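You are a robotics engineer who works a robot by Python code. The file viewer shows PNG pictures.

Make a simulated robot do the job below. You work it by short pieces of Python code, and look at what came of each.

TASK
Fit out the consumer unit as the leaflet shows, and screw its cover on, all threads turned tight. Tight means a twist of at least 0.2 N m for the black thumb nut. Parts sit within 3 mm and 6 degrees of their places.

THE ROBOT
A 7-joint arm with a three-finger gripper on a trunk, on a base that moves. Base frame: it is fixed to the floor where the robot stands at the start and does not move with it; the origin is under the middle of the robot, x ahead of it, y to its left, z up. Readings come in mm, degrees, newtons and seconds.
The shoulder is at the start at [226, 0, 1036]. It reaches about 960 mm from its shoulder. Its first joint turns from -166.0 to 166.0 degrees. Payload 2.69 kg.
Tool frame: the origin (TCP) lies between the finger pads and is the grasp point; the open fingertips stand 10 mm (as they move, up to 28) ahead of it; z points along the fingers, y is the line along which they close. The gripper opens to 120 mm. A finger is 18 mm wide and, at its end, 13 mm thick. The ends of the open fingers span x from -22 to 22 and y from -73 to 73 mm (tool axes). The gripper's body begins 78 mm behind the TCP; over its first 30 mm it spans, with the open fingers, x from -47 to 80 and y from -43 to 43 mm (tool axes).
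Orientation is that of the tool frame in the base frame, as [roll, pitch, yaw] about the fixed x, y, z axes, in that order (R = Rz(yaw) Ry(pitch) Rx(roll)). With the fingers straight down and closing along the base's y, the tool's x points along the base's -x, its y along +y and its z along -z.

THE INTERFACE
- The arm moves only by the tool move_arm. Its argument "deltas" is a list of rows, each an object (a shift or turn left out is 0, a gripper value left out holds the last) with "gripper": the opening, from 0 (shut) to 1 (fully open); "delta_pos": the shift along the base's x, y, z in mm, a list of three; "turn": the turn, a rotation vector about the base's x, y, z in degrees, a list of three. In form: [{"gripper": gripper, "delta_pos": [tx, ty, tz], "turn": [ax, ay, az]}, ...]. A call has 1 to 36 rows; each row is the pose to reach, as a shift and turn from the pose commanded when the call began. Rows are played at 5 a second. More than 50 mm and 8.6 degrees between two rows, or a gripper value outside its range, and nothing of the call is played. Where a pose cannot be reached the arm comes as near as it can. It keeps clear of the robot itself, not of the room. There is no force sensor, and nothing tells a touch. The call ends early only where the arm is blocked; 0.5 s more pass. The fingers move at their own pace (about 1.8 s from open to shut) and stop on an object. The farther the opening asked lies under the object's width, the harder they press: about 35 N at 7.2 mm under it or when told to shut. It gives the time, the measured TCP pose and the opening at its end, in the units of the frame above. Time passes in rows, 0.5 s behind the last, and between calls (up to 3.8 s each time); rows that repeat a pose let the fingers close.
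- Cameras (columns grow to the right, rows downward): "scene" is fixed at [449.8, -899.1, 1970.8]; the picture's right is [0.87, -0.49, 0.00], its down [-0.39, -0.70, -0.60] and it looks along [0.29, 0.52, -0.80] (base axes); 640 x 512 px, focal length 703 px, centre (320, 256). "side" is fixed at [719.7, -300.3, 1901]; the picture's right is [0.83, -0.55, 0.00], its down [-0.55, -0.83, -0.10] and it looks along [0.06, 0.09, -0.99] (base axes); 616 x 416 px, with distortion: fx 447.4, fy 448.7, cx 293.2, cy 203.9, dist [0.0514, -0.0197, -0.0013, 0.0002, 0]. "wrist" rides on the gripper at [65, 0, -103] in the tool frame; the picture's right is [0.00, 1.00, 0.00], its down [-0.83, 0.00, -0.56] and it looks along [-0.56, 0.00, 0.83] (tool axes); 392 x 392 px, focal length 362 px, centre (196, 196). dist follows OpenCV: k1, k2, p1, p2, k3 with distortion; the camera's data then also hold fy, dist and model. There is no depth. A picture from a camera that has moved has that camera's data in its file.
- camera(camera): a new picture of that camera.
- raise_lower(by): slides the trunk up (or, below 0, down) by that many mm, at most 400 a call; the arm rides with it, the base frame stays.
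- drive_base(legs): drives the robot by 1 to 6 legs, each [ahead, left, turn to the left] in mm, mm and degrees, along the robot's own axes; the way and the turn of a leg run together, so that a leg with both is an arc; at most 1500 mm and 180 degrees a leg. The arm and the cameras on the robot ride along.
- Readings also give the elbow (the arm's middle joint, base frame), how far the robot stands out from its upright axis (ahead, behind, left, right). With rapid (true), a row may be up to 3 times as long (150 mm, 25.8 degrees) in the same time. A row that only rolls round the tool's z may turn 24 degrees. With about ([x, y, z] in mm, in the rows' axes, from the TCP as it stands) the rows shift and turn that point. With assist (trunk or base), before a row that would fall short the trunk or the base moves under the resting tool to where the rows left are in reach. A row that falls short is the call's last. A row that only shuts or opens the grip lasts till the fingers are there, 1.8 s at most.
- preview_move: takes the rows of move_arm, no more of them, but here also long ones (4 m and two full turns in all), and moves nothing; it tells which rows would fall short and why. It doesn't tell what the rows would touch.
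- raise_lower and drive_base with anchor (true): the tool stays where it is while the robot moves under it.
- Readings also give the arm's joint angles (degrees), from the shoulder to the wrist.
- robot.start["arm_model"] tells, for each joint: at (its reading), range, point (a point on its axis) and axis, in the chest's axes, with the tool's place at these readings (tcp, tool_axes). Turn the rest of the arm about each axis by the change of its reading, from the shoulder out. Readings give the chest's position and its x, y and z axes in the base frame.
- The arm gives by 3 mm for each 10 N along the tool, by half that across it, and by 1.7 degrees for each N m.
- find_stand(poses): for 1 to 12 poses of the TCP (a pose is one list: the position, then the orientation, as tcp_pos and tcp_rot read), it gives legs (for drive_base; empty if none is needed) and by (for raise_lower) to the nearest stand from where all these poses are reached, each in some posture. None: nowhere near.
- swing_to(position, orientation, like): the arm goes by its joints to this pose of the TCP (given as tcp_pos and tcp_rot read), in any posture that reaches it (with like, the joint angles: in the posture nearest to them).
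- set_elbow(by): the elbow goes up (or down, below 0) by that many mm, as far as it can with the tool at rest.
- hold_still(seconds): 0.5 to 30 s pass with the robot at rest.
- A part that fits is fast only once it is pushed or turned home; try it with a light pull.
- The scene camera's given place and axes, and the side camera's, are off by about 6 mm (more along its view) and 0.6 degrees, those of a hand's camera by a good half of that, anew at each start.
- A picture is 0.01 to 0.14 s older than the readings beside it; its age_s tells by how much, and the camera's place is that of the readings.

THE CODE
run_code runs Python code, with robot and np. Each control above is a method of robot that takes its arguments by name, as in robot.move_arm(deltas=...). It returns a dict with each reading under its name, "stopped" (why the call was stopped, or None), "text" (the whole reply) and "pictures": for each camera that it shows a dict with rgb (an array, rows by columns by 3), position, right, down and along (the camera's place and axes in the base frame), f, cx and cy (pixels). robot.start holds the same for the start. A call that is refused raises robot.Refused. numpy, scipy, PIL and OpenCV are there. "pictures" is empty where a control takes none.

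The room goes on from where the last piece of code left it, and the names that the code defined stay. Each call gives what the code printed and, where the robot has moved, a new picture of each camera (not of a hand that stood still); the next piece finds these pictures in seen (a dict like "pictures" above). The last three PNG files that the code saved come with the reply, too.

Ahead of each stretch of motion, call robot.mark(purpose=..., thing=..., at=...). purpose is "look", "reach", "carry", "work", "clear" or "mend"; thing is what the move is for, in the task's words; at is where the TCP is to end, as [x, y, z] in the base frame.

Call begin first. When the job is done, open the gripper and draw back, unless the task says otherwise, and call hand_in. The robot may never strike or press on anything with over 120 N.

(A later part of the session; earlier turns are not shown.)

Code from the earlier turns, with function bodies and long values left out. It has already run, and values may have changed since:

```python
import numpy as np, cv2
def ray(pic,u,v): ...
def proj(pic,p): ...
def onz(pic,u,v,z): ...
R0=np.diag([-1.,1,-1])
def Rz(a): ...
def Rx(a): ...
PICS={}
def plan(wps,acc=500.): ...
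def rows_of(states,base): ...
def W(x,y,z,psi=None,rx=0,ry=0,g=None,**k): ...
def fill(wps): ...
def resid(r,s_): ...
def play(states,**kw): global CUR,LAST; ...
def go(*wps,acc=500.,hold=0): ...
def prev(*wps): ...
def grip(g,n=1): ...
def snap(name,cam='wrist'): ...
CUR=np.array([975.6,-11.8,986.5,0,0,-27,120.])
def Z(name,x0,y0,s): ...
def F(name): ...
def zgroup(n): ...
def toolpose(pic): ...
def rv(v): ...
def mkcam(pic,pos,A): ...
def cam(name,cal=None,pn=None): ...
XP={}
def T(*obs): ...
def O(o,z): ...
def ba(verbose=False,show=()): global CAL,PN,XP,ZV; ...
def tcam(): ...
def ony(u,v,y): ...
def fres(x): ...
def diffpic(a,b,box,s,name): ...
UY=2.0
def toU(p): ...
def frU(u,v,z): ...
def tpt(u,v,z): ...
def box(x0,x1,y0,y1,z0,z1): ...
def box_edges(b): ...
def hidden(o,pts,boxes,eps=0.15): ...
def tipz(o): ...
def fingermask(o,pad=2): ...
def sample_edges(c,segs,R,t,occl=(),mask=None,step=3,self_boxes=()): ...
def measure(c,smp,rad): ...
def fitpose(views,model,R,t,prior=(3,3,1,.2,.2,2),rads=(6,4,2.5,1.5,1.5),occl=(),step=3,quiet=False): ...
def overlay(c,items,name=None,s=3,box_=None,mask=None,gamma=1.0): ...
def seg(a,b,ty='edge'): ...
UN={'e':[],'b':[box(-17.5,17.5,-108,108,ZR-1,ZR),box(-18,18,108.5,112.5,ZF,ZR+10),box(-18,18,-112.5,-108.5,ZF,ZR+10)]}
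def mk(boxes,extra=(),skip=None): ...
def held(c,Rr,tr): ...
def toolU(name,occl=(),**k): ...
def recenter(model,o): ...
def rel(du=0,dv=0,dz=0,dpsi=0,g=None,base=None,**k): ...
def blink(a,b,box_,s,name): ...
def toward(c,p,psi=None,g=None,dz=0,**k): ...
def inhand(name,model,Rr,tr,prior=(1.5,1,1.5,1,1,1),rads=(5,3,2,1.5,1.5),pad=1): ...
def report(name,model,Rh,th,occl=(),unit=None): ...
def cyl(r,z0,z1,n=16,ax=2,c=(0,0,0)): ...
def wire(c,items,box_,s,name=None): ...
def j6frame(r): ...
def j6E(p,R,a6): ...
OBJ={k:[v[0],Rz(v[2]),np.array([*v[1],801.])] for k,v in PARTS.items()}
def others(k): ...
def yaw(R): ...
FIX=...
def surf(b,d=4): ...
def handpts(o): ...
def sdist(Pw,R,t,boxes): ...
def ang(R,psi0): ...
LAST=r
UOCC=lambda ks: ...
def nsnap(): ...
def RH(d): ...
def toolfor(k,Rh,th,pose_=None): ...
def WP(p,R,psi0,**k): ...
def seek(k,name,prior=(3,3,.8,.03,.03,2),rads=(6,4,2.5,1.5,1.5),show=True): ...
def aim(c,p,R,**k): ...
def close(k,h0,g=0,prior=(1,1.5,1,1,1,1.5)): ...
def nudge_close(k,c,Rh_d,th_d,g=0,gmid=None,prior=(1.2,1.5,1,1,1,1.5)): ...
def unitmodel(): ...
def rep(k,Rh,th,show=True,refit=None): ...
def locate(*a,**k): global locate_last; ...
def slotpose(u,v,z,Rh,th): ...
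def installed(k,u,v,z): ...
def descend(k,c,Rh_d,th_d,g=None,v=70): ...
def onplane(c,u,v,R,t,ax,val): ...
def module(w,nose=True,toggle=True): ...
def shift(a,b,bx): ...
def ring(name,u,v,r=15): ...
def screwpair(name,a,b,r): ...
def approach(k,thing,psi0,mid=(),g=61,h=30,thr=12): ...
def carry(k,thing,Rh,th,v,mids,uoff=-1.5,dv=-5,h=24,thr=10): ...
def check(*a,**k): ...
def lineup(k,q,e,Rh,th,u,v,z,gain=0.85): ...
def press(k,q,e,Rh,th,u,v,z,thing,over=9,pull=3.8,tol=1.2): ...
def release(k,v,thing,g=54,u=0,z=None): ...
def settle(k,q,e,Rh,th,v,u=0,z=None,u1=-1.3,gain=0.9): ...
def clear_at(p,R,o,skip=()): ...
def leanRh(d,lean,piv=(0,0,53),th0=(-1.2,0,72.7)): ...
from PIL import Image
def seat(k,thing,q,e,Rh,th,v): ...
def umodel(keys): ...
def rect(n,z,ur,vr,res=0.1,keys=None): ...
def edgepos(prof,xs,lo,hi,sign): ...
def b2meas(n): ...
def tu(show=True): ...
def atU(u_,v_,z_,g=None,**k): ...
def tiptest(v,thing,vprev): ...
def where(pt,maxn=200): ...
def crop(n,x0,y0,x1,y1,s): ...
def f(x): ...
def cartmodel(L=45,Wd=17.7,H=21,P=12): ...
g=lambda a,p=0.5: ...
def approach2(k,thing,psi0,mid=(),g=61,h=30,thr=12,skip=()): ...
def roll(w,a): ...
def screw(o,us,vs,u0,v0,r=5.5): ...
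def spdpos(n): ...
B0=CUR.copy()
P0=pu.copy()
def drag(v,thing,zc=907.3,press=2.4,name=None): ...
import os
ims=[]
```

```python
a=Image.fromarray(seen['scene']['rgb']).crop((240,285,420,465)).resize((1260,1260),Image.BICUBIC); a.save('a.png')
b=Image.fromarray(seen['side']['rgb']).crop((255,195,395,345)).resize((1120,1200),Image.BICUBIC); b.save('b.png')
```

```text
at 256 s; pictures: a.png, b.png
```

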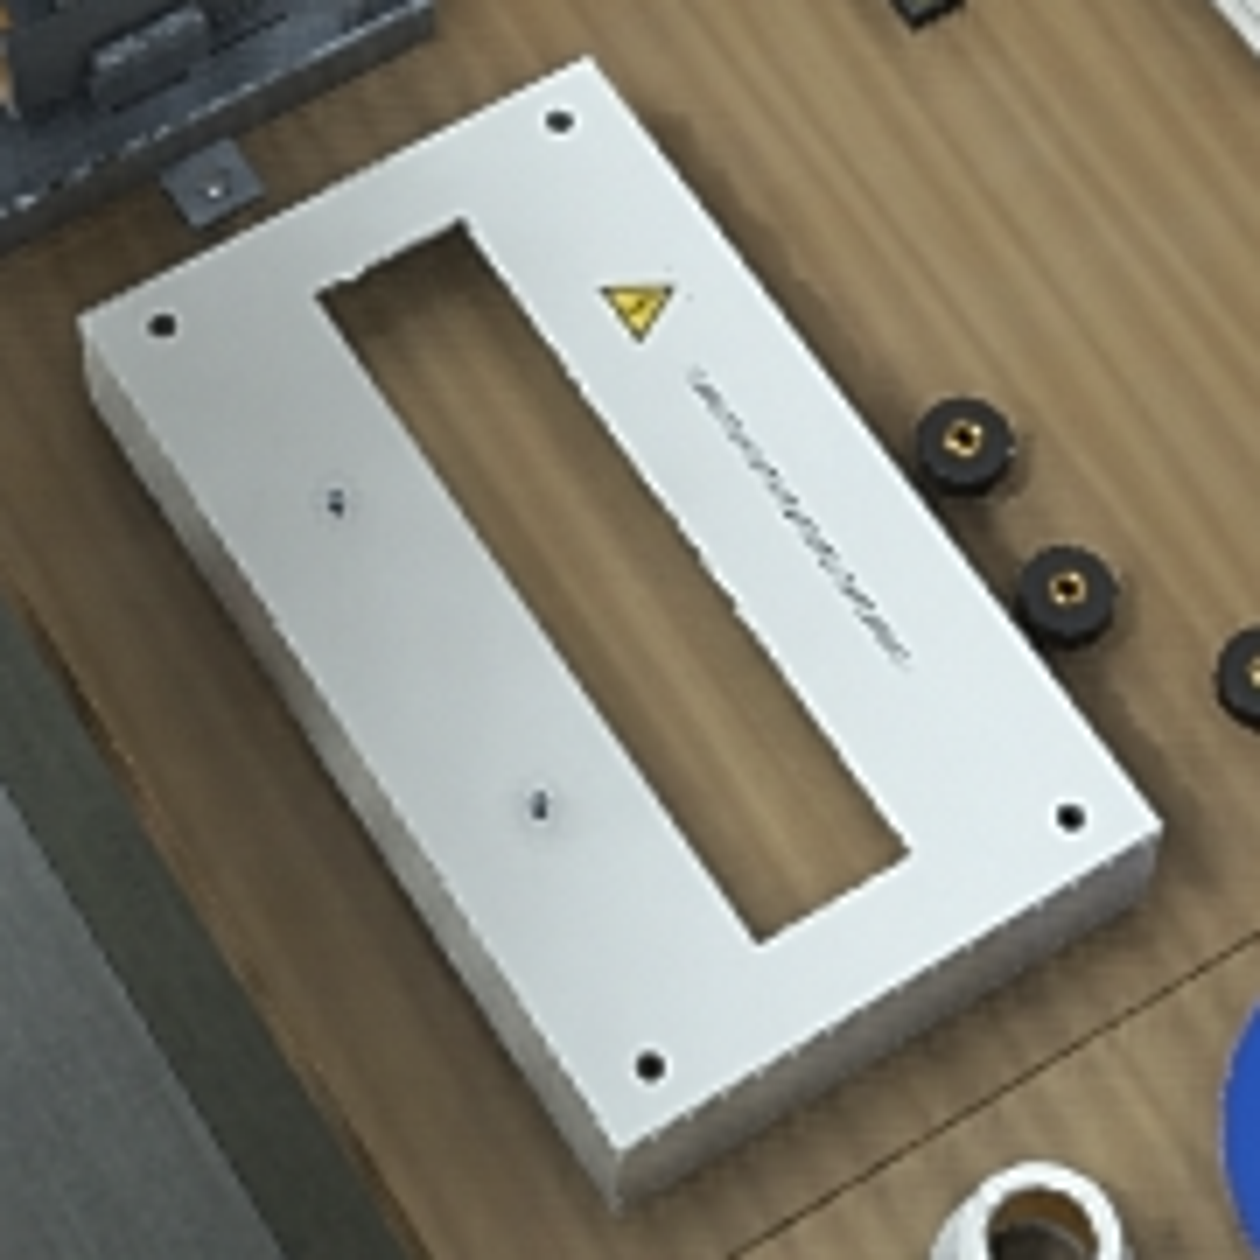

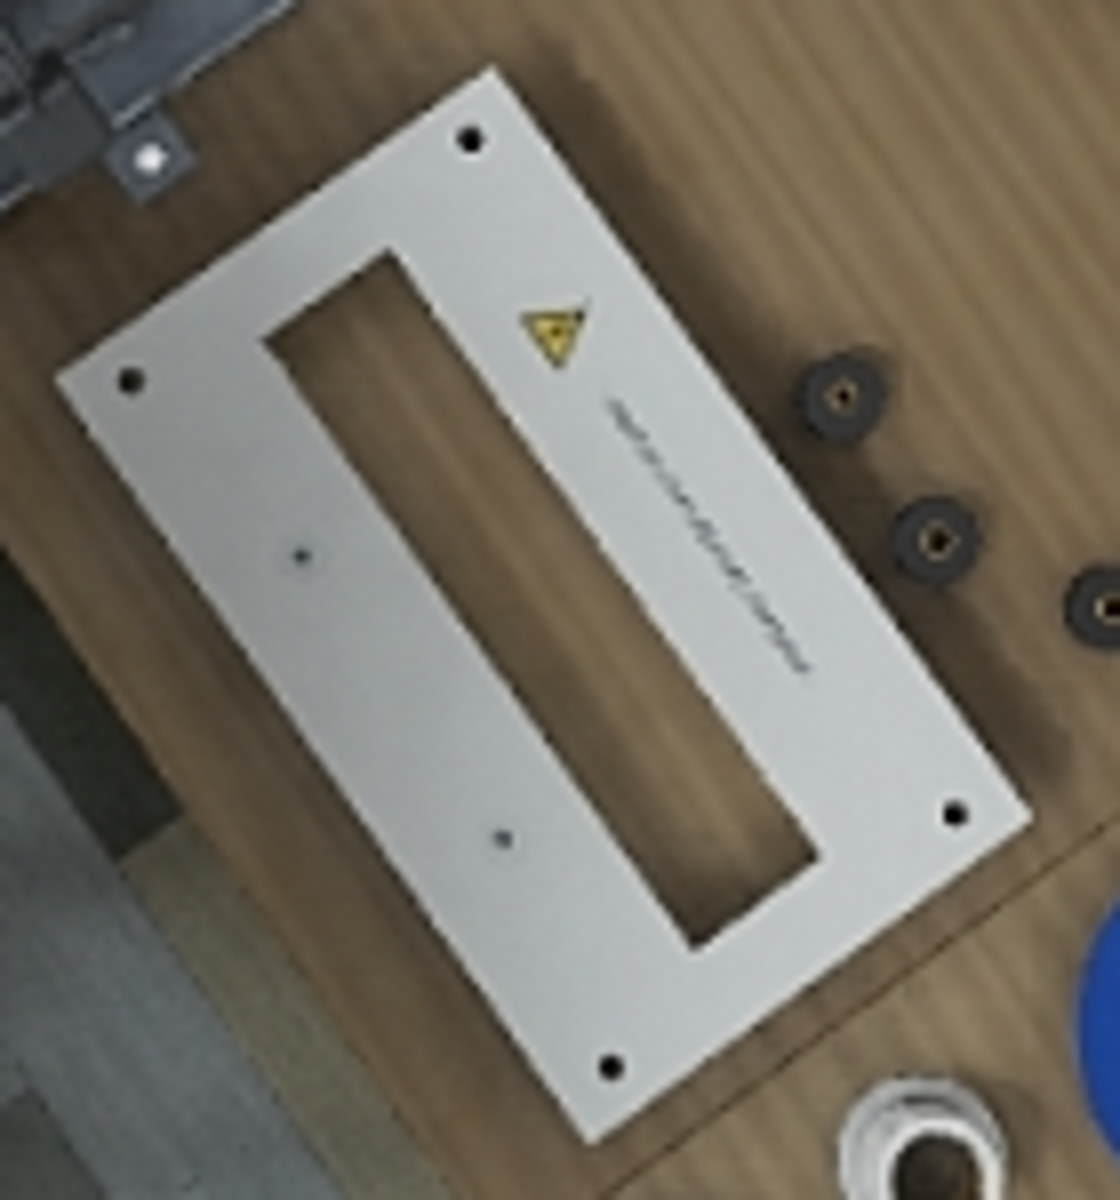

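```python
Image.fromarray(crop('w61',0,190,392,392,4)).save('a.png'); Image.fromarray(crop('w63',0,220,392,392,4)).save('b.png')
for k in XP:
    if k.startswith('cv') or k.startswith('nut') or k.startswith('post') or k.startswith('rim'): print(k,XP[k])
print(FIX['unit'][2]); print([np.round(e[0],1).tolist()+np.round(e[1],1).tolist() for e in UN['e']])
```

```text
rimNL [644.36  70.82 819.8 ]
rimFL [802.16  76.81 819.78]
rimFR [ 811.82 -192.19  819.81]
rimNR [ 654.1  -197.59  819.79]
postNL [661.92  58.42 874.75]
postFL [785.73  62.69 874.74]
postFR [ 793.81 -179.42  874.73]
postNR [ 671.05 -183.56  874.76]
cvFL [ 833.05 -243.15  842.04]
cvNL [ 673.46 -248.84  842.08]
cvFR [ 842.6  -512.58  842.05]
cvNR [ 682.47 -518.13  842.06]
cvhFL [ 815.31 -257.98  842.06]
cvhNL [ 691.57 -262.2   842.07]
cvhFR [ 823.61 -499.49  842.05]
cvhNR [ 700.   -503.89  842.05]
cvwFL [ 776.91 -271.5   842.05]
cvwNL [ 730.76 -273.17  842.02]
cvwFR [ 784.39 -488.05  842.04]
cvwNR [ 738.79 -489.99  842.06]
nut1 [ 868.6  -383.79  814.49]
nut2 [ 867.92 -435.2   814.49]
nut3 [ 900.26 -480.66  814.49]
nut4 [1002.7  -490.66  814.49]
nuticon [1097.83 -302.92  954.71]
[array([[ -79.5, -134.7,  801. ],
       [  79.5,  134.7,  804.5]]), array([[ -17.5, -108. ,  804. ],
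       [  17.5,  108. ,  820.3]]), array([[-20. , 108.5, 804. ],
       [ 20. , 112.5, 832. ]]), array([[ -20. , -112.5,  804. ],
       [  20. , -108.5,  832. ]]), array([[  77. , -134.7,  801. ],
       [  79.5,  134.7,  819.7]]), array([[ -79.5, -134.7,  801. ],
       [ -77. ,  134.7,  819.7]]), array([[-79.5, 132. , 801. ],
       [ 79.5, 134.7, 819.7]]), array([[ -79.5, -134.7,  801. ],
       [  79.5, -132. ,  819.7]]), array([[ -66.8, -126. ,  804. ],
       [ -56.8, -116. ,  875. ]]), array([[-66.8, 116. , 804. ],
       [-56.8, 126. , 875. ]]), array([[  56.8, -126. ,  804. ],
       [  66.8, -116. ,  875. ]]), array([[ 56.8, 116. , 804. ],
       [ 66.8, 126. , 875. ]])]
[[22.0, -108.0, 804.1, 45.5, -108.0, 804.1], [22.0, -90.0, 804.1, 45.5, -90.0, 804.1], [22.0, -72.0, 804.1, 45.5, -72.0, 804.1], [22.0, -54.0, 804.1, 45.5, -54.0, 804.1], [22.0, -36.0, 804.1, 45.5, -36.0, 804.1], [22.0, -18.0, 804.1, 45.5, -18.0, 804.1], [22.0, 0.0, 804.1, 45.5, 0.0, 804.1], [22.0, 18.0, 804.1, 45.5, 18.0, 804.1], [22.0, 36.0, 804.1, 45.5, 36.0, 804.1], [22.0, 54.0, 804.1, 45.5, 54.0, 804.1], [22.0, 72.0, 804.1, 45.5, 72.0, 804.1], [22.0, 90.0, 804.1, 45.5, 90.0, 804.1], [22.0, 108.0, 804.1, 45.5, 108.0, 804.1], [-17.5, -108.0, 820.3, -17.5, 108.0, 820.3], [17.5, -108.0, 820.3, 17.5, 108.0, 820.3], [-79.5, -134.5, 819.6, -79.5, 134.5, 819.6], [-79.0, -134.6, 819.6, 79.0, -134.6, 819.6], [79.5, -134.5, 819.6, 79.5, 134.5, 819.6], [-79.0, 134.6, 819.6, 79.0, 134.6, 819.6]]
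at 256 s; pictures: a.png, b.png
```

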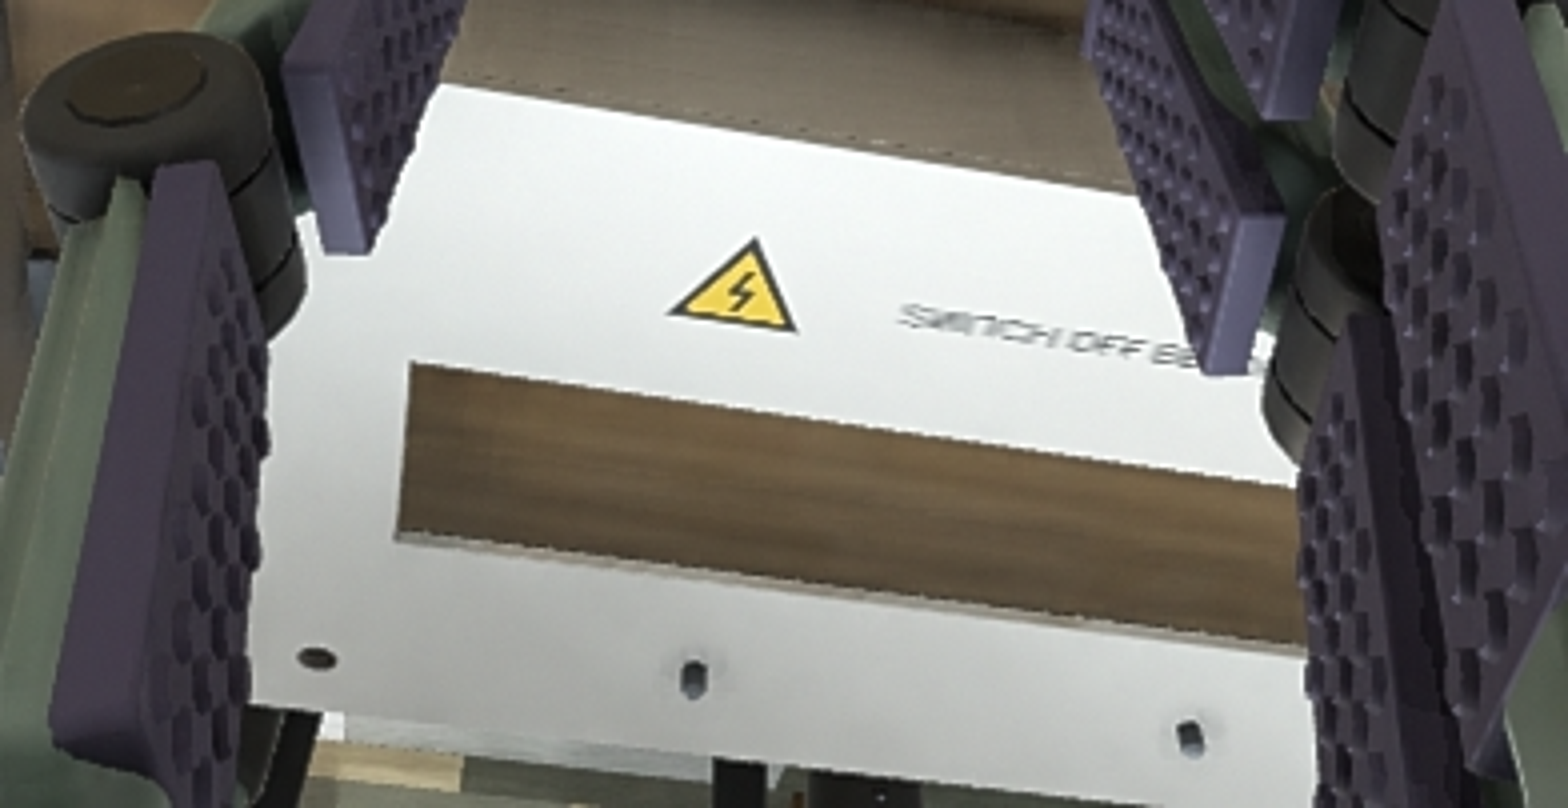

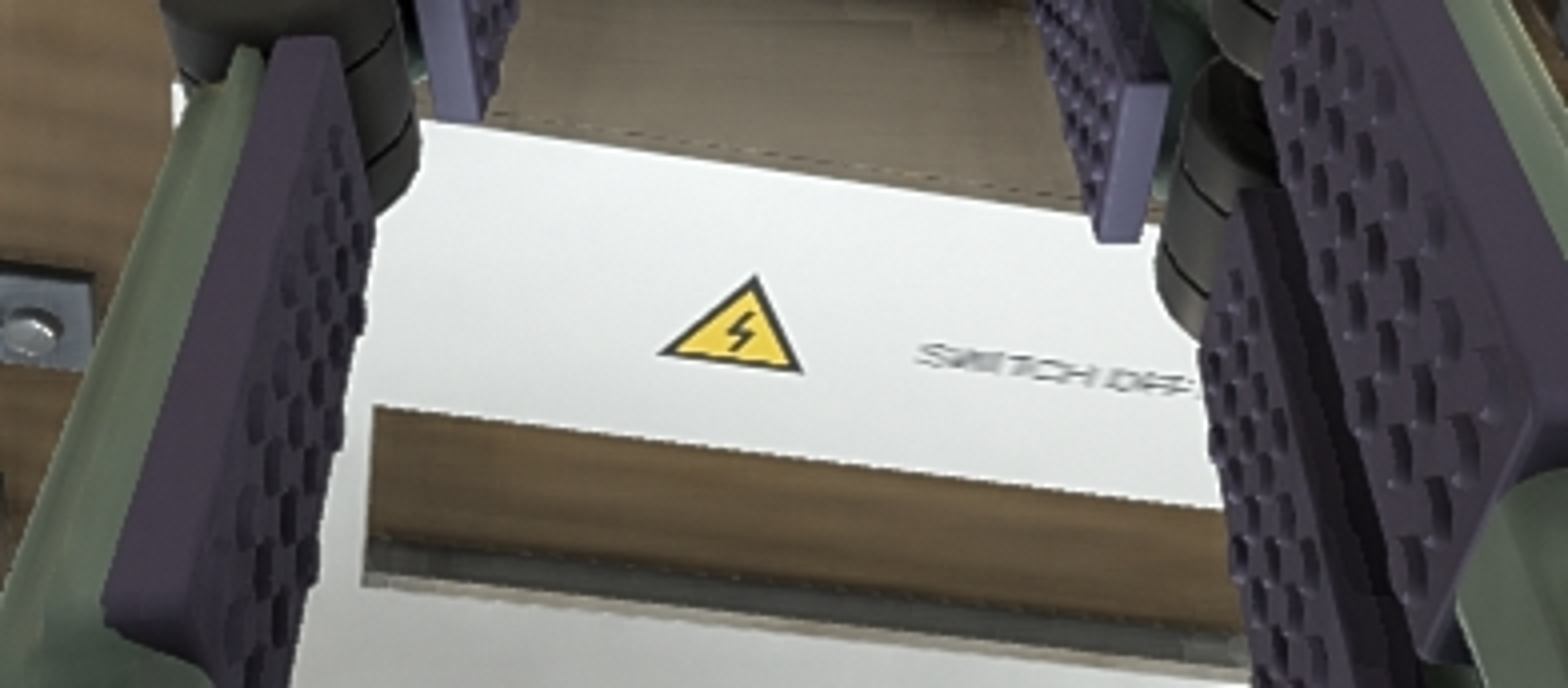

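```python
CO=np.mean([XP[k] for k in ('cvFL','cvNL','cvFR','cvNR')],0); CY=np.degrees(np.arctan2(*(XP['cvFL']+XP['cvFR']-XP['cvNL']-XP['cvNR'])[[1,0]])); CY=2.0
toC=lambda p:Rz(-CY)@(np.array(p)-CO)
print(CO); 
for k in XP:
    if k.startswith('cv'): print(k,toC(XP[k]))
c=cam('w61'); P=lambda x,y,z:toC(onz(c,x/4-.5,190+y/4-.5,z))
print('win FL',P(411,361,842),'win NL top',P(394,544,842),'edge pts',P(1295,487,842),P(1300,657,842),'lower edge',P(1300,646,842),P(1300,646,839))
print('hole',P(298,659,842),P(337,659,842),P(317,647,842),P(317,670,842))
print('far edge',P(441,84,842),P(1135,196,842),'near edge',P(250,704,842),P(1140,803,842))
for x,y0,y1 in ((694,660,699),(1190,720,758)):
    print('peg base far rim',P(x,y0,842),'l/r',P(x-14,y0+14,842),P(x+14,y0+14,842),'top near rim',[P(x,y1,z).round(1) for z in (846,848,850)])
cs=cam('S0'); cd=cam('D0')
for x,y in ((301,556),(503,839)): print('side cam peg',toC(onz(cd,255+x/8-.5,195+y/8-.5,846)))
for x,y in ((336,510),(539,813)): print('scene cam peg foot',toC(onz(cs,240+x/7-.5,285+y/7-.5,842)))
```

```text
[ 757.89 -380.68  842.06]
cvFL [ 79.91 134.82  -0.02]
cvNL [-79.78 134.7    0.02]
cvFR [  80.05 -134.78   -0.01]
cvNR [ -80.18 -134.74    0.  ]
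cvhFL [ 61.67 120.62   0.  ]
cvhNL [-62.15 120.72   0.01]
cvhFR [  61.53 -121.03   -0.01]
cvhNR [ -62.15 -121.12   -0.  ]
cvwFL [ 22.82 108.45  -0.01]
cvwNL [-23.36 108.39  -0.04]
cvwFR [  22.74 -108.23   -0.01]
cvwNR [ -22.9  -108.58   -0.  ]
win FL [ 22.73 108.62  -0.06] win NL top [-24.61 108.69  -0.06] edge pts [ 22.24 -42.16  -0.06] [-24.32 -62.76  -0.06] lower edge [-20.99 -61.35  -0.06] [-25.15 -64.06  -3.06]
hole [-63.44 124.7   -0.06] [-61.94 117.41  -0.06] [-58.77 121.25  -0.06] [-66.37 121.05  -0.06]
far edge [ 78.84 107.95  -0.06] [78.96  6.72 -0.06] near edge [-80.67 133.65  -0.06] [-80.42 -50.46  -0.06]
peg base far rim [-48.56  50.54  -0.06] l/r [-53.65  52.41  -0.06] [-52.56  47.12  -0.06] top near rim [array([-54.9,  49.3,   3.9]), array([-51.6,  49.7,   5.9]), array([-48.3,  50.2,   7.9])]
peg base far rim [-48.8  -49.75  -0.06] l/r [-54.11 -48.76  -0.06] [-52.98 -54.29  -0.06] top near rim [array([-55.3, -51.2,   3.9]), array([-52. , -49.5,   5.9]), array([-48.8, -47.8,   7.9])]
side cam peg [-50.95  51.64   3.94]
side cam peg [-50.22 -48.53   3.94]
scene cam peg foot [-50.75  50.48  -0.06]
scene cam peg foot [-50.5  -49.58  -0.06]
at 256 s; pictures: none, as the robot has not moved
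```

```python
print([j['range'] for j in robot.start['arm_model']['joints']] if 'joints' in robot.start['arm_model'] else robot.start['arm_model'])
def covermodel():
    T=3.0; Hh=41.0; w=2.5
    b=[box(23,80,-135,135,-T,0),box(-80,-23,-135,135,-T,0),box(-23,23,108.5,135,-T,0),box(-23,23,-135,-108.5,-T,0),
       box(80-w,80,-135,135,-Hh,-T),box(-80,-80+w,-135,135,-Hh,-T),box(-80,80,135-w,135,-Hh,-T),box(-80,80,-135,-135+w,-Hh,-T)]
    e=[x for x in box_edges(box(-80,80,-134.8,134.8,-Hh,0))]
    for z in (0,-T):
        e+=[seg((s*23,-108.5,z),(s*23,108.5,z)) for s in (-1,1)]+[seg((-23,s*108.5,z),(23,s*108.5,z)) for s in (-1,1)]
    for su in (-1,1):
        for sv in (-1,1): e+=cyl(3.7,0,0,n=12,c=(su*62,sv*121,0))[:12]
    pegs=[box(-53,-49,s*50-2,s*50+2,0,8) for s in (-1,1)]
    return {'e':e,'b':b+pegs}
MCV=covermodel(); OBJ['cover']=[MCV,Rz(2.0),CO.copy()]
pg=CO+Rz(2)@np.array([-64.25,-50,29]); pp=frU(-64.25,-50,860.7+29); print(pg,pp)
wps=[atU(-17,-83,915,v=50,b=3),W(700,-200,935,92,0,0,50,b=30),W(pg[0],pg[1],pg[2]+45,92,0,0,b=15),W(*pg,92)]
prev(*wps)
r=robot.find_stand(poses=[list(p)+[180,0,92-180] for p in (pg,pg+[0,0,90],pp+[0,0,80],pp)]); print(r['text'] if 'text' in r else r)
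print(LAST['tcp_rot'],LAST['text'])
```

```text
{'at': [-91.59, 103.88, 54.05, 123.91, 56.67, 109.82, 137.17], 'range': [[-164.0, 164.0], [-66.0, 124.0], [-147.0, 147.0], [2.0, 147.0], [-164.0, 164.0], [-115.0, 115.0], [-172.0, 172.0]], 'point': [[100.0, 0.0, 100.0], [100.0, 0.0, 0.0], [97.1, 104.8, 25.9], [119.0, 345.2, 106.4], [213.7, 297.6, 163.7], [382.6, 141.0, 246.8], [382.6, 141.0, 176.8]], 'axis': [[0.0, 0.0, -1.0], [0.9996, 0.0277, 0.0], [-0.0269, 0.9704, 0.2398], [0.5814, 0.2103, -0.786], [0.6899, -0.6396, 0.3392], [0.6798, 0.7334, 0.0], [0.0001, 0.0, -1.0]], 'slides': [False, False, False, False, False, False, False], 'tcp': [382.6, 141.0, 11.4], 'tool_axes': [[-1.0, 0.0, -0.0001], [0.0, 1.0, 0.0], [0.0001, 0.0, -1.0]]}
[ 695.43 -432.89  871.06] [ 665.33 -112.71  889.7 ]
10 rows; every row is in reach
legs: []
by: 0.0
[-179.4, -5.1, -88.1] time: 256.5
tcp_pos: [712.7, -144.9, 908.5]
tcp_rot: [-179.4, -5.1, -88.1]
opening: 24.7
joint angles: [-111.3, 109.0, 68.3, 130.0, 57.2, 90.7, 64.7]
elbow: [366.7, -11.1, 1104.3]
joints allow a turn about the tool's z of: [120.0, -10.0]
trunk travel left (down, up): [-554.0, 59.0]
robot x, y, heading: [233.2, -338.7, 0.2]
stands out: [525.0, 306.0, 400.0, 306.0]
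chest position: [359.3, -335.9, 974.6]
chest axes: [[1.0, 0.0, 0.0002], [0.0, 1.0, 0.0001], [-0.0002, -0.0001, 1.0]]
at 256 s; pictures: scene, wrist, side
```

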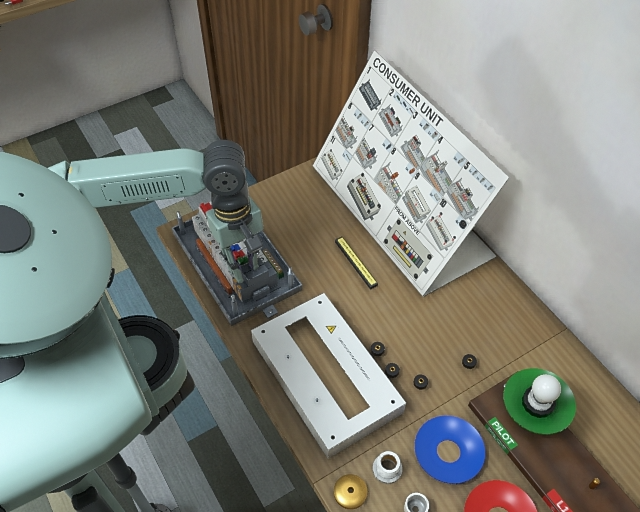

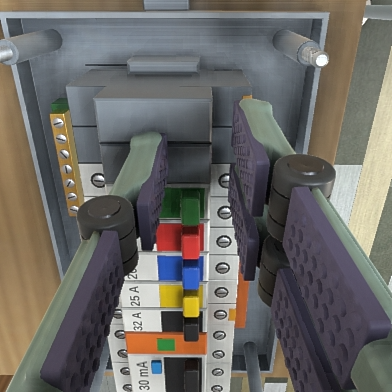

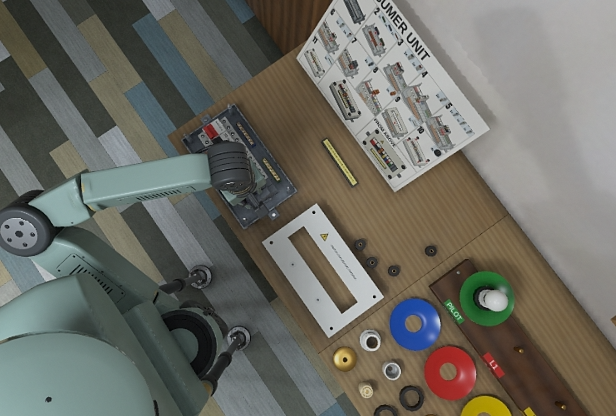

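```python
Rh_d=RH(90); th_d=np.array([-50,-64.25,29.3])
c=approach2('cover','cover',92,[atU(-17,-83,915,v=50,b=3),W(706,-200,925,92,0,0,b=30)],g=46,h=24,thr=25,skip=('blank1','blank2','green'))
```

```text
[ 695.43 -432.89  871.36] (np.float64(91.99999999999997), np.float64(-0.0), np.float64(0.0))
clearance {'unit': (16.0, [712.0, -146.0, 907.0]), 'red': (14.4, [712.0, -146.0, 907.0]), 'cover': (21.3, [697.0, -434.0, 897.0])}
10 rows; every row is in reach
t 259.1 cmd [ 696.63 -433.89  896.56   92.      0.      0.     46.  ] dp [-1.23  2.99 -2.96] dr [-0.1  0.1  0.1] open 45.6 q [-57.6, 108.5, 62.7, 143.2, 57.4, 90.2, -2.3]
fit dx [-0.23  1.77 -0.64  0.01  0.    0.14] sd [0.04 0.35 0.18 0.03 0.03 0.03] n 167 inl 150 med 0.11
cover at [ 757.66 -378.91  841.42] yaw 2.1 in tool [-48.98 -64.62  52.05]
at 259 s; pictures: scene, wrist, side, a.png
```

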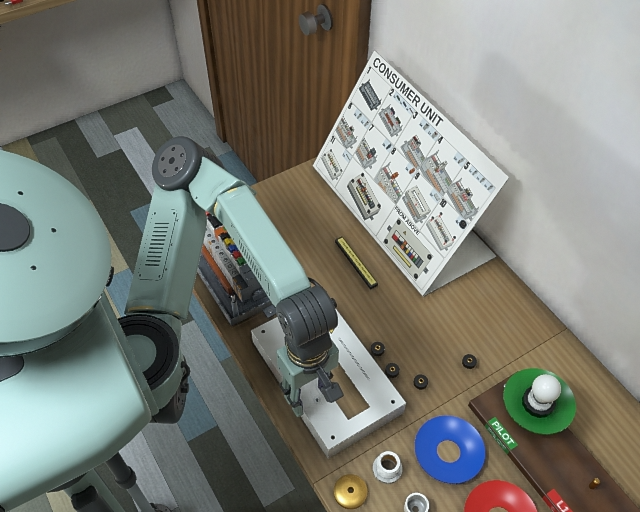

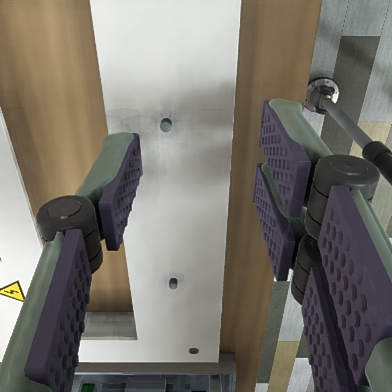

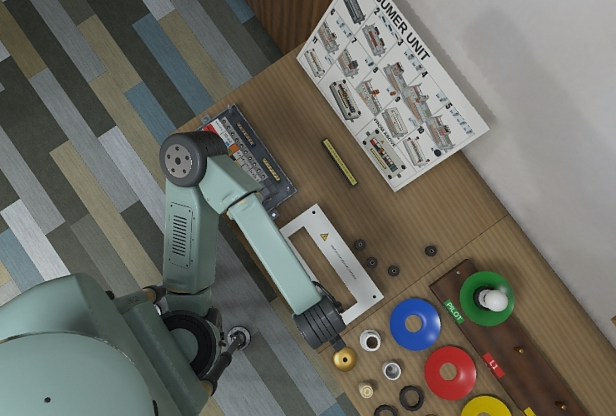

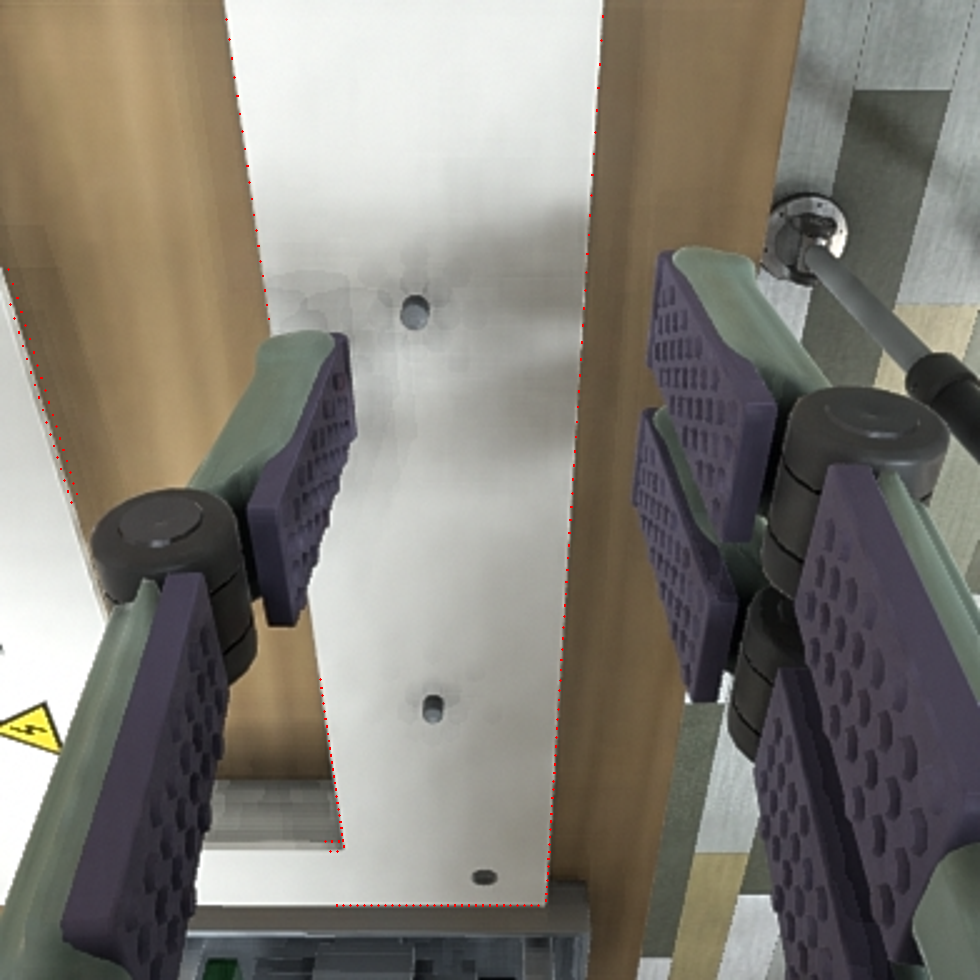

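```python
import inspect
n=nsnap(); c=cam(n); overlay(c,[OBJ['cover']],'a.png',s=2.5,mask=fingermask(PICS[n]['open']))
print(MCV['b']); print(len(MCV['e']))
Image.fromarray(PICS[n]['rgb']).resize((980,980),Image.BICUBIC).save('b.png')
```

```text
[array([[  23., -135.,   -3.],
       [  80.,  135.,    0.]]), array([[ -80., -135.,   -3.],
       [ -23.,  135.,    0.]]), array([[-23. , 108.5,  -3. ],
       [ 23. , 135. ,   0. ]]), array([[ -23. , -135. ,   -3. ],
       [  23. , -108.5,    0. ]]), array([[  77.5, -135. ,  -41. ],
       [  80. ,  135. ,   -3. ]]), array([[ -80. , -135. ,  -41. ],
       [ -77.5,  135. ,   -3. ]]), array([[-80. , 132.5, -41. ],
       [ 80. , 135. ,  -3. ]]), array([[ -80. , -135. ,  -41. ],
       [  80. , -132.5,   -3. ]]), array([[-53., -52.,   0.],
       [-49., -48.,   8.]]), array([[-53.,  48.,   0.],
       [-49.,  52.,   8.]])]
68
at 259 s; pictures: a.png, b.png
```

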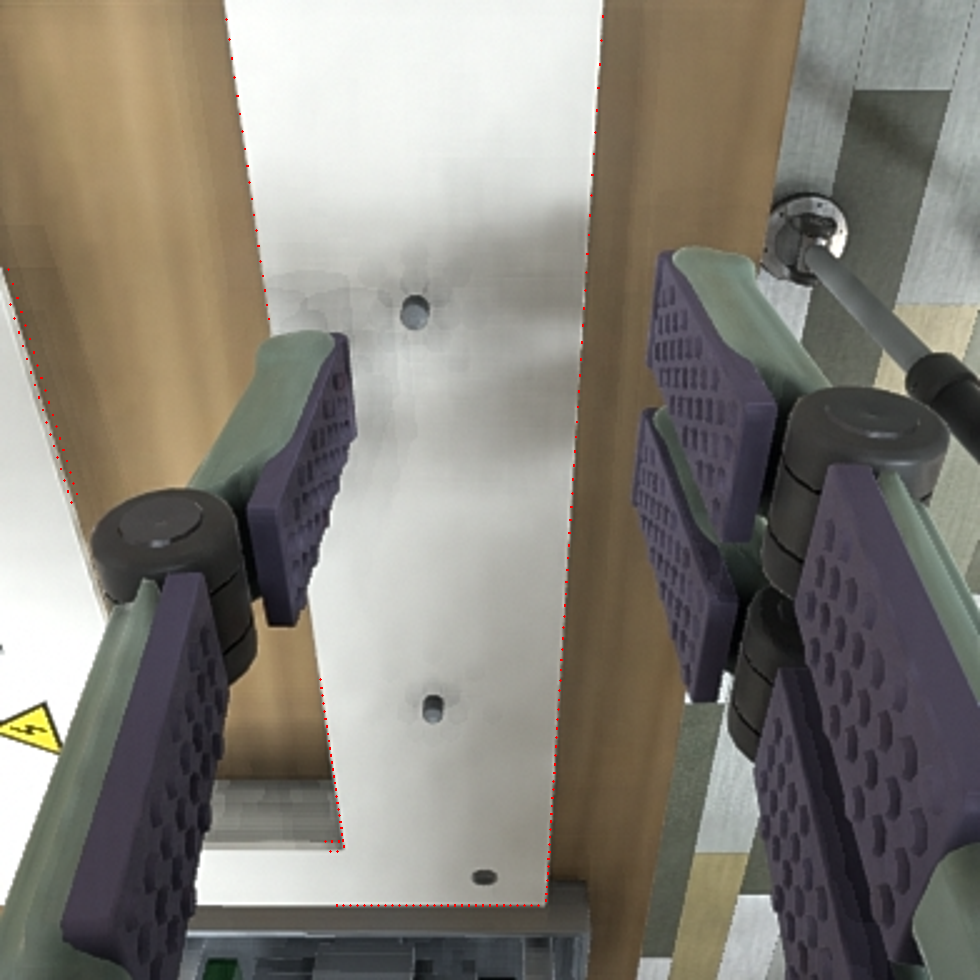

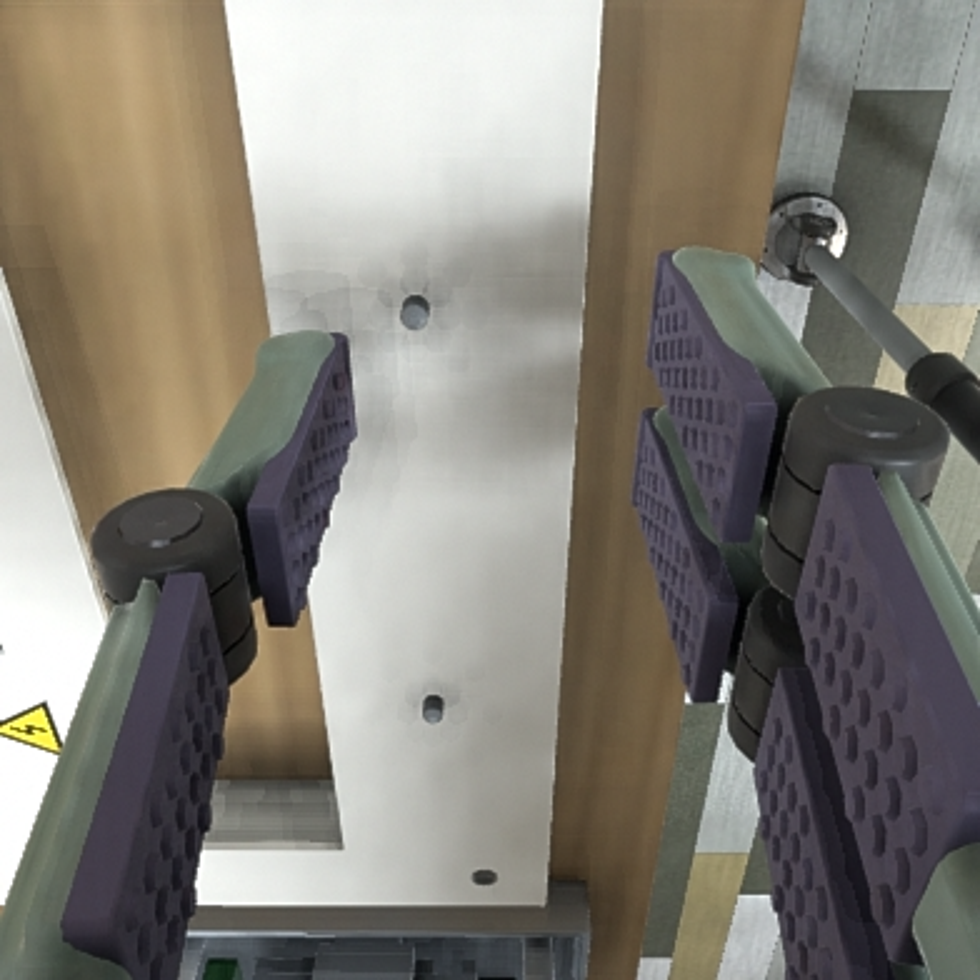

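```python
print([ (o,round(float(tipz(o)),1)) for o in (40,60,80,85,88,92,98,105,120)])
Rc,tc_=OBJ['cover'][1:]
for v_ in (-50,50):
    for z_ in (0,8): print(v_,z_,proj(c,[Rc@np.array([-51,v_,z_])+tc_]))
Image.fromarray(np.concatenate([crop(n,146,105,186,145,12),crop(n,153,264,193,304,12)],1)).save('a.png')
```

```text
[(40, 27.3), (60, 26.1), (80, 23.0), (85, 21.9), (88, 21.2), (92, 20.1), (98, 18.3), (105, 15.8), (120, 9.3)]
-50 0 [[169.4  127.24]]
-50 8 [[168.32 134.58]]
50 0 [[175.68 281.71]]
50 8 [[175.08 291.95]]
at 259 s; pictures: a.png
```

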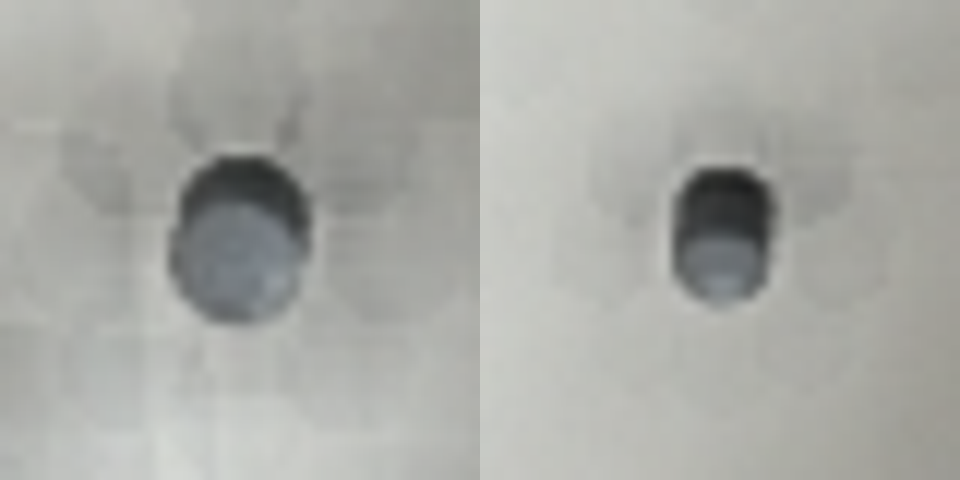

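```python
def toCv(P): return Rc.T@(np.array(P)-tc_)
zc=tc_[2]
for nm,(a,b),z_ in (('peg1 top',(165.8,126.9),4.3),('peg1 base',(166.5,123.1),0),('peg2 top',(173.0,286.5),4.3),('peg2 base',(173.3,280.8),0),('hole',(193.7,351),0)):
    print(nm,toCv(onz(c,a,b,zc+z_)))
for e_ in MCV['e'][:70]: print(e_[0],e_[1],e_[2])
```

```text
peg1 top [-49.75 -51.99   4.31]
peg1 base [-49.77 -51.99   0.01]
peg2 top [-49.61  49.46   4.29]
peg2 base [-49.58  49.23  -0.01]
hole [-61.87 120.89  -0.02]
[ -80.  -134.8  -41. ] [  80.  -134.8  -41. ] edge
[ -80.  -134.8    0. ] [  80.  -134.8    0. ] edge
[-80.  134.8 -41. ] [ 80.  134.8 -41. ] edge
[-80.  134.8   0. ] [ 80.  134.8   0. ] edge
[ -80.  -134.8  -41. ] [-80.  134.8 -41. ] edge
[ -80.  -134.8    0. ] [-80.  134.8   0. ] edge
[  80.  -134.8  -41. ] [ 80.  134.8 -41. ] edge
[  80.  -134.8    0. ] [ 80.  134.8   0. ] edge
[ -80.  -134.8  -41. ] [ -80.  -134.8    0. ] edge
[-80.  134.8 -41. ] [-80.  134.8   0. ] edge
[  80.  -134.8  -41. ] [  80.  -134.8    0. ] edge
[ 80.  134.8 -41. ] [ 80.  134.8   0. ] edge
[ -23.  -108.5    0. ] [-23.  108.5   0. ] edge
[  23.  -108.5    0. ] [ 23.  108.5   0. ] edge
[ -23.  -108.5    0. ] [  23.  -108.5    0. ] edge
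[-23.  108.5   0. ] [ 23.  108.5   0. ] edge
[ -23.  -108.5   -3. ] [-23.  108.5  -3. ] edge
[  23.  -108.5   -3. ] [ 23.  108.5  -3. ] edge
[ -23.  -108.5   -3. ] [  23.  -108.5   -3. ] edge
[-23.  108.5  -3. ] [ 23.  108.5  -3. ] edge
[ -58.3 -121.     0. ] [ -58.8  -119.15    0.  ] edge
[ -58.8  -119.15    0.  ] [ -60.15 -117.8     0.  ] edge
[ -60.15 -117.8     0.  ] [ -62.  -117.3    0. ] edge
[ -62.  -117.3    0. ] [ -63.85 -117.8     0.  ] edge
[ -63.85 -117.8     0.  ] [ -65.2  -119.15    0.  ] edge
[ -65.2  -119.15    0.  ] [ -65.7 -121.     0. ] edge
[ -65.7 -121.     0. ] [ -65.2  -122.85    0.  ] edge
[ -65.2  -122.85    0.  ] [ -63.85 -124.2     0.  ] edge
[ -63.85 -124.2     0.  ] [ -62.  -124.7    0. ] edge
[ -62.  -124.7    0. ] [ -60.15 -124.2     0.  ] edge
[ -60.15 -124.2     0.  ] [ -58.8  -122.85    0.  ] edge
[ -58.8  -122.85    0.  ] [ -58.3 -121.     0. ] edge
[-58.3 121.    0. ] [-58.8  122.85   0.  ] edge
[-58.8  122.85   0.  ] [-60.15 124.2    0.  ] edge
[-60.15 124.2    0.  ] [-62.  124.7   0. ] edge
[-62.  124.7   0. ] [-63.85 124.2    0.  ] edge
[-63.85 124.2    0.  ] [-65.2  122.85   0.  ] edge
[-65.2  122.85   0.  ] [-65.7 121.    0. ] edge
[-65.7 121.    0. ] [-65.2  119.15   0.  ] edge
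[-65.2  119.15   0.  ] [-63.85 117.8    0.  ] edge
[-63.85 117.8    0.  ] [-62.  117.3   0. ] edge
[-62.  117.3   0. ] [-60.15 117.8    0.  ] edge
[-60.15 117.8    0.  ] [-58.8  119.15   0.  ] edge
[-58.8  119.15   0.  ] [-58.3 121.    0. ] edge
[  65.7 -121.     0. ] [  65.2  -119.15    0.  ] edge
[  65.2  -119.15    0.  ] [  63.85 -117.8     0.  ] edge
[  63.85 -117.8     0.  ] [  62.  -117.3    0. ] edge
[  62.  -117.3    0. ] [  60.15 -117.8     0.  ] edge
[  60.15 -117.8     0.  ] [  58.8  -119.15    0.  ] edge
[  58.8  -119.15    0.  ] [  58.3 -121.     0. ] edge
[  58.3 -121.     0. ] [  58.8  -122.85    0.  ] edge
[  58.8  -122.85    0.  ] [  60.15 -124.2     0.  ] edge
[  60.15 -124.2     0.  ] [  62.  -124.7    0. ] edge
[  62.  -124.7    0. ] [  63.85 -124.2     0.  ] edge
[  63.85 -124.2     0.  ] [  65.2  -122.85    0.  ] edge
[  65.2  -122.85    0.  ] [  65.7 -121.     0. ] edge
[ 65.7 121.    0. ] [ 65.2  122.85   0.  ] edge
[ 65.2  122.85   0.  ] [ 63.85 124.2    0.  ] edge
[ 63.85 124.2    0.  ] [ 62.  124.7   0. ] edge
[ 62.  124.7   0. ] [ 60.15 124.2    0.  ] edge
[ 60.15 124.2    0.  ] [ 58.8  122.85   0.  ] edge
[ 58.8  122.85   0.  ] [ 58.3 121.    0. ] edge
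[ 58.3 121.    0. ] [ 58.8  119.15   0.  ] edge
[ 58.8  119.15   0.  ] [ 60.15 117.8    0.  ] edge
[ 60.15 117.8    0.  ] [ 62.  117.3   0. ] edge
[ 62.  117.3   0. ] [ 63.85 117.8    0.  ] edge
[ 63.85 117.8    0.  ] [ 65.2  119.15   0.  ] edge
[ 65.2  119.15   0.  ] [ 65.7 121.    0. ] edge
at 259 s; pictures: none, as the robot has not moved
```

```python
MCV['b'][8]=box(-52.3,-47.3,-53,-48,0,4.3); MCV['b'][9]=box(-52.3,-47.3,48,53,0,4.3)
AL=5.0
Rtc=Rx(AL)@Rz(180)@R0            # tool in cover frame
def cov_grasp(vpeg=-50.6,upeg=-49.8,dip=0.6,tz=21.9):
    vS=vpeg+2.5+0.4; w=(vS+134.8)/np.cos(np.radians(AL))
    S=np.array([upeg,vS,-dip]); M=S+Rtc[:,1]*w/2
    p=M-Rtc[:,2]*tz
    return Rtc.T,-Rtc.T@p,w
Rh_d,th_d,wd=cov_grasp(); print(Rtc,th_d,wd)
pg,Rg_=toolfor('cover',Rh_d,th_d); A_=ang(Rg_,180); print(pg,A_, 'c[p]',c['p'],'CUR',CUR)
off=CUR[:3]-c['p']
hov=pg+off+[0,0,20]
wps=[W(hov[0],hov[1],hov[2]+6,*A_,g=98,b=4),W(*hov,*A_,g=98,v=60)]
check(*wps,skip=('table',)); prev(*wps)
pl,Rl=slotpose(0,0,860.7,Rh_d,th_d); print(pl,ang(Rl,180))
w2=wps+[W(*(pg+off),*A_,g=98),W(pg[0],pg[1],pl[2]+75,*A_,b=20),W(pl[0],pl[1],pl[2]+75,*ang(Rl,180),b=20),W(*pl,*ang(Rl,180))]
prev(*w2)
```

```text
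[[ 1.   -0.    0.  ]
 [-0.   -1.    0.09]
 [-0.   -0.09 -1.  ]] [ 49.8  -91.29  25.46] 87.43270785002557
[ 711.37 -473.86  858.81] (np.float64(182.1277029355366), np.float64(5.004689837587814), np.float64(0.18739518388018697)) c[p] [ 695.03 -430.33  893.55] CUR [ 696.63 -433.89  896.56   92.      0.      0.     46.  ]
clearance {}
14 rows; every row is in reach
[ 681.28 -155.34  878.11] (np.float64(181.99239554167025), np.float64(4.996969561264998), np.float64(0.17427635750682832))
27 rows; every row is in reach
at 259 s; pictures: scene, wrist, side
```

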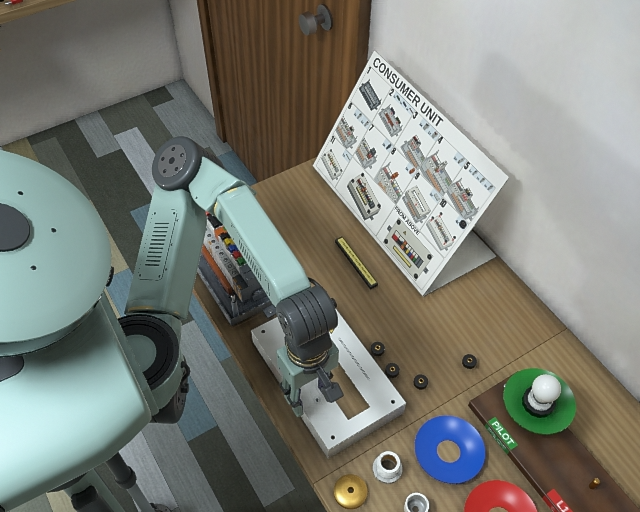

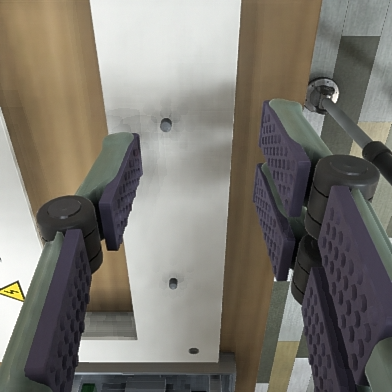

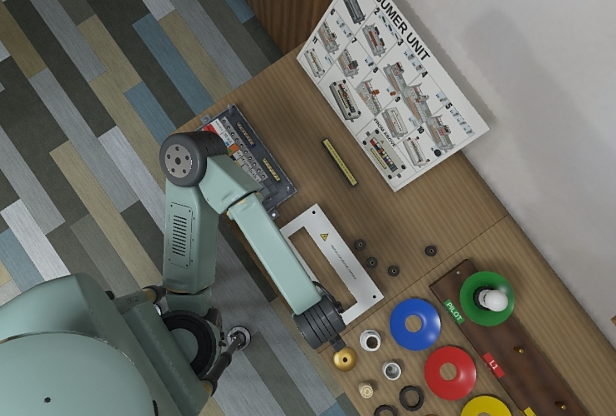

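```python
snap('D9','side'); snap('S9','scene')
cD=cam('D9'); cS=cam('S9')
def tri(obs):
    A=np.zeros((3,3)); b=np.zeros(3)
    for c_,(u_,v_) in obs:
        o,d=ray(c_,u_,v_); d=d/np.linalg.norm(d); M=np.eye(3)-np.outer(d,d); A+=M; b+=M@o
    return np.linalg.solve(A,b)
print('gold',tri([(cD,(345,358)),(cS,(350,490))]),'white',tri([(cD,(370,341)),(cS,(388,464))]))
print(list(FIX.keys()),list(OBJ.keys()))
print(clear_at(pg,Rg_,98,skip=('table',)))
```

```text
gold [ 687.25 -584.61  805.31] white [ 760.33 -582.14  820.26]
['leaflet', 'wall', 'table', 'unit', 'lamp'] ['main', 'rcd', 'spd', 'green', 'black', 'yellow', 'blue', 'red', 'blank1', 'blank2', 'nbar', 'bus', 'ebar', 'cover', 'strip', 'cart']
{'cover': 3.5}
at 259 s; pictures: none, as the robot has not moved
```

```python
robot.mark(purpose='reach',thing='cover',at=[float(x) for x in pg])
go(*wps)
n=nsnap()
MCV['e']=MCV['e'][:68]
c=seek('cover',n,prior=(3,3,1.0,.05,.05,1),rads=(8,5,3,2,1.5))
Image.fromarray(PICS[n]['rgb']).resize((980,980),Image.BICUBIC).save('b.png')
```

```text
t 262.3 cmd [ 712.96 -477.42  881.82  182.13    5.      0.19   98.  ] dp [-2.96  2.92 -0.32] dr [ 0.3  -0.19  0.26] open 97.4 q [-43.0, 111.5, 70.3, 137.0, 60.8, 92.1, -99.3]
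fit dx [-1.85 -1.95 -0.31 -0.01 -0.01 -0.01] sd [0.09 0.05 0.22 0.05 0.05 0.05] n 215 inl 204 med 0.19
cover at [ 755.81 -380.86  841.11] yaw 2.1 in tool [ 49.38 -87.44  48.72]
at 262 s; pictures: scene, wrist, side, a.png, b.png
```

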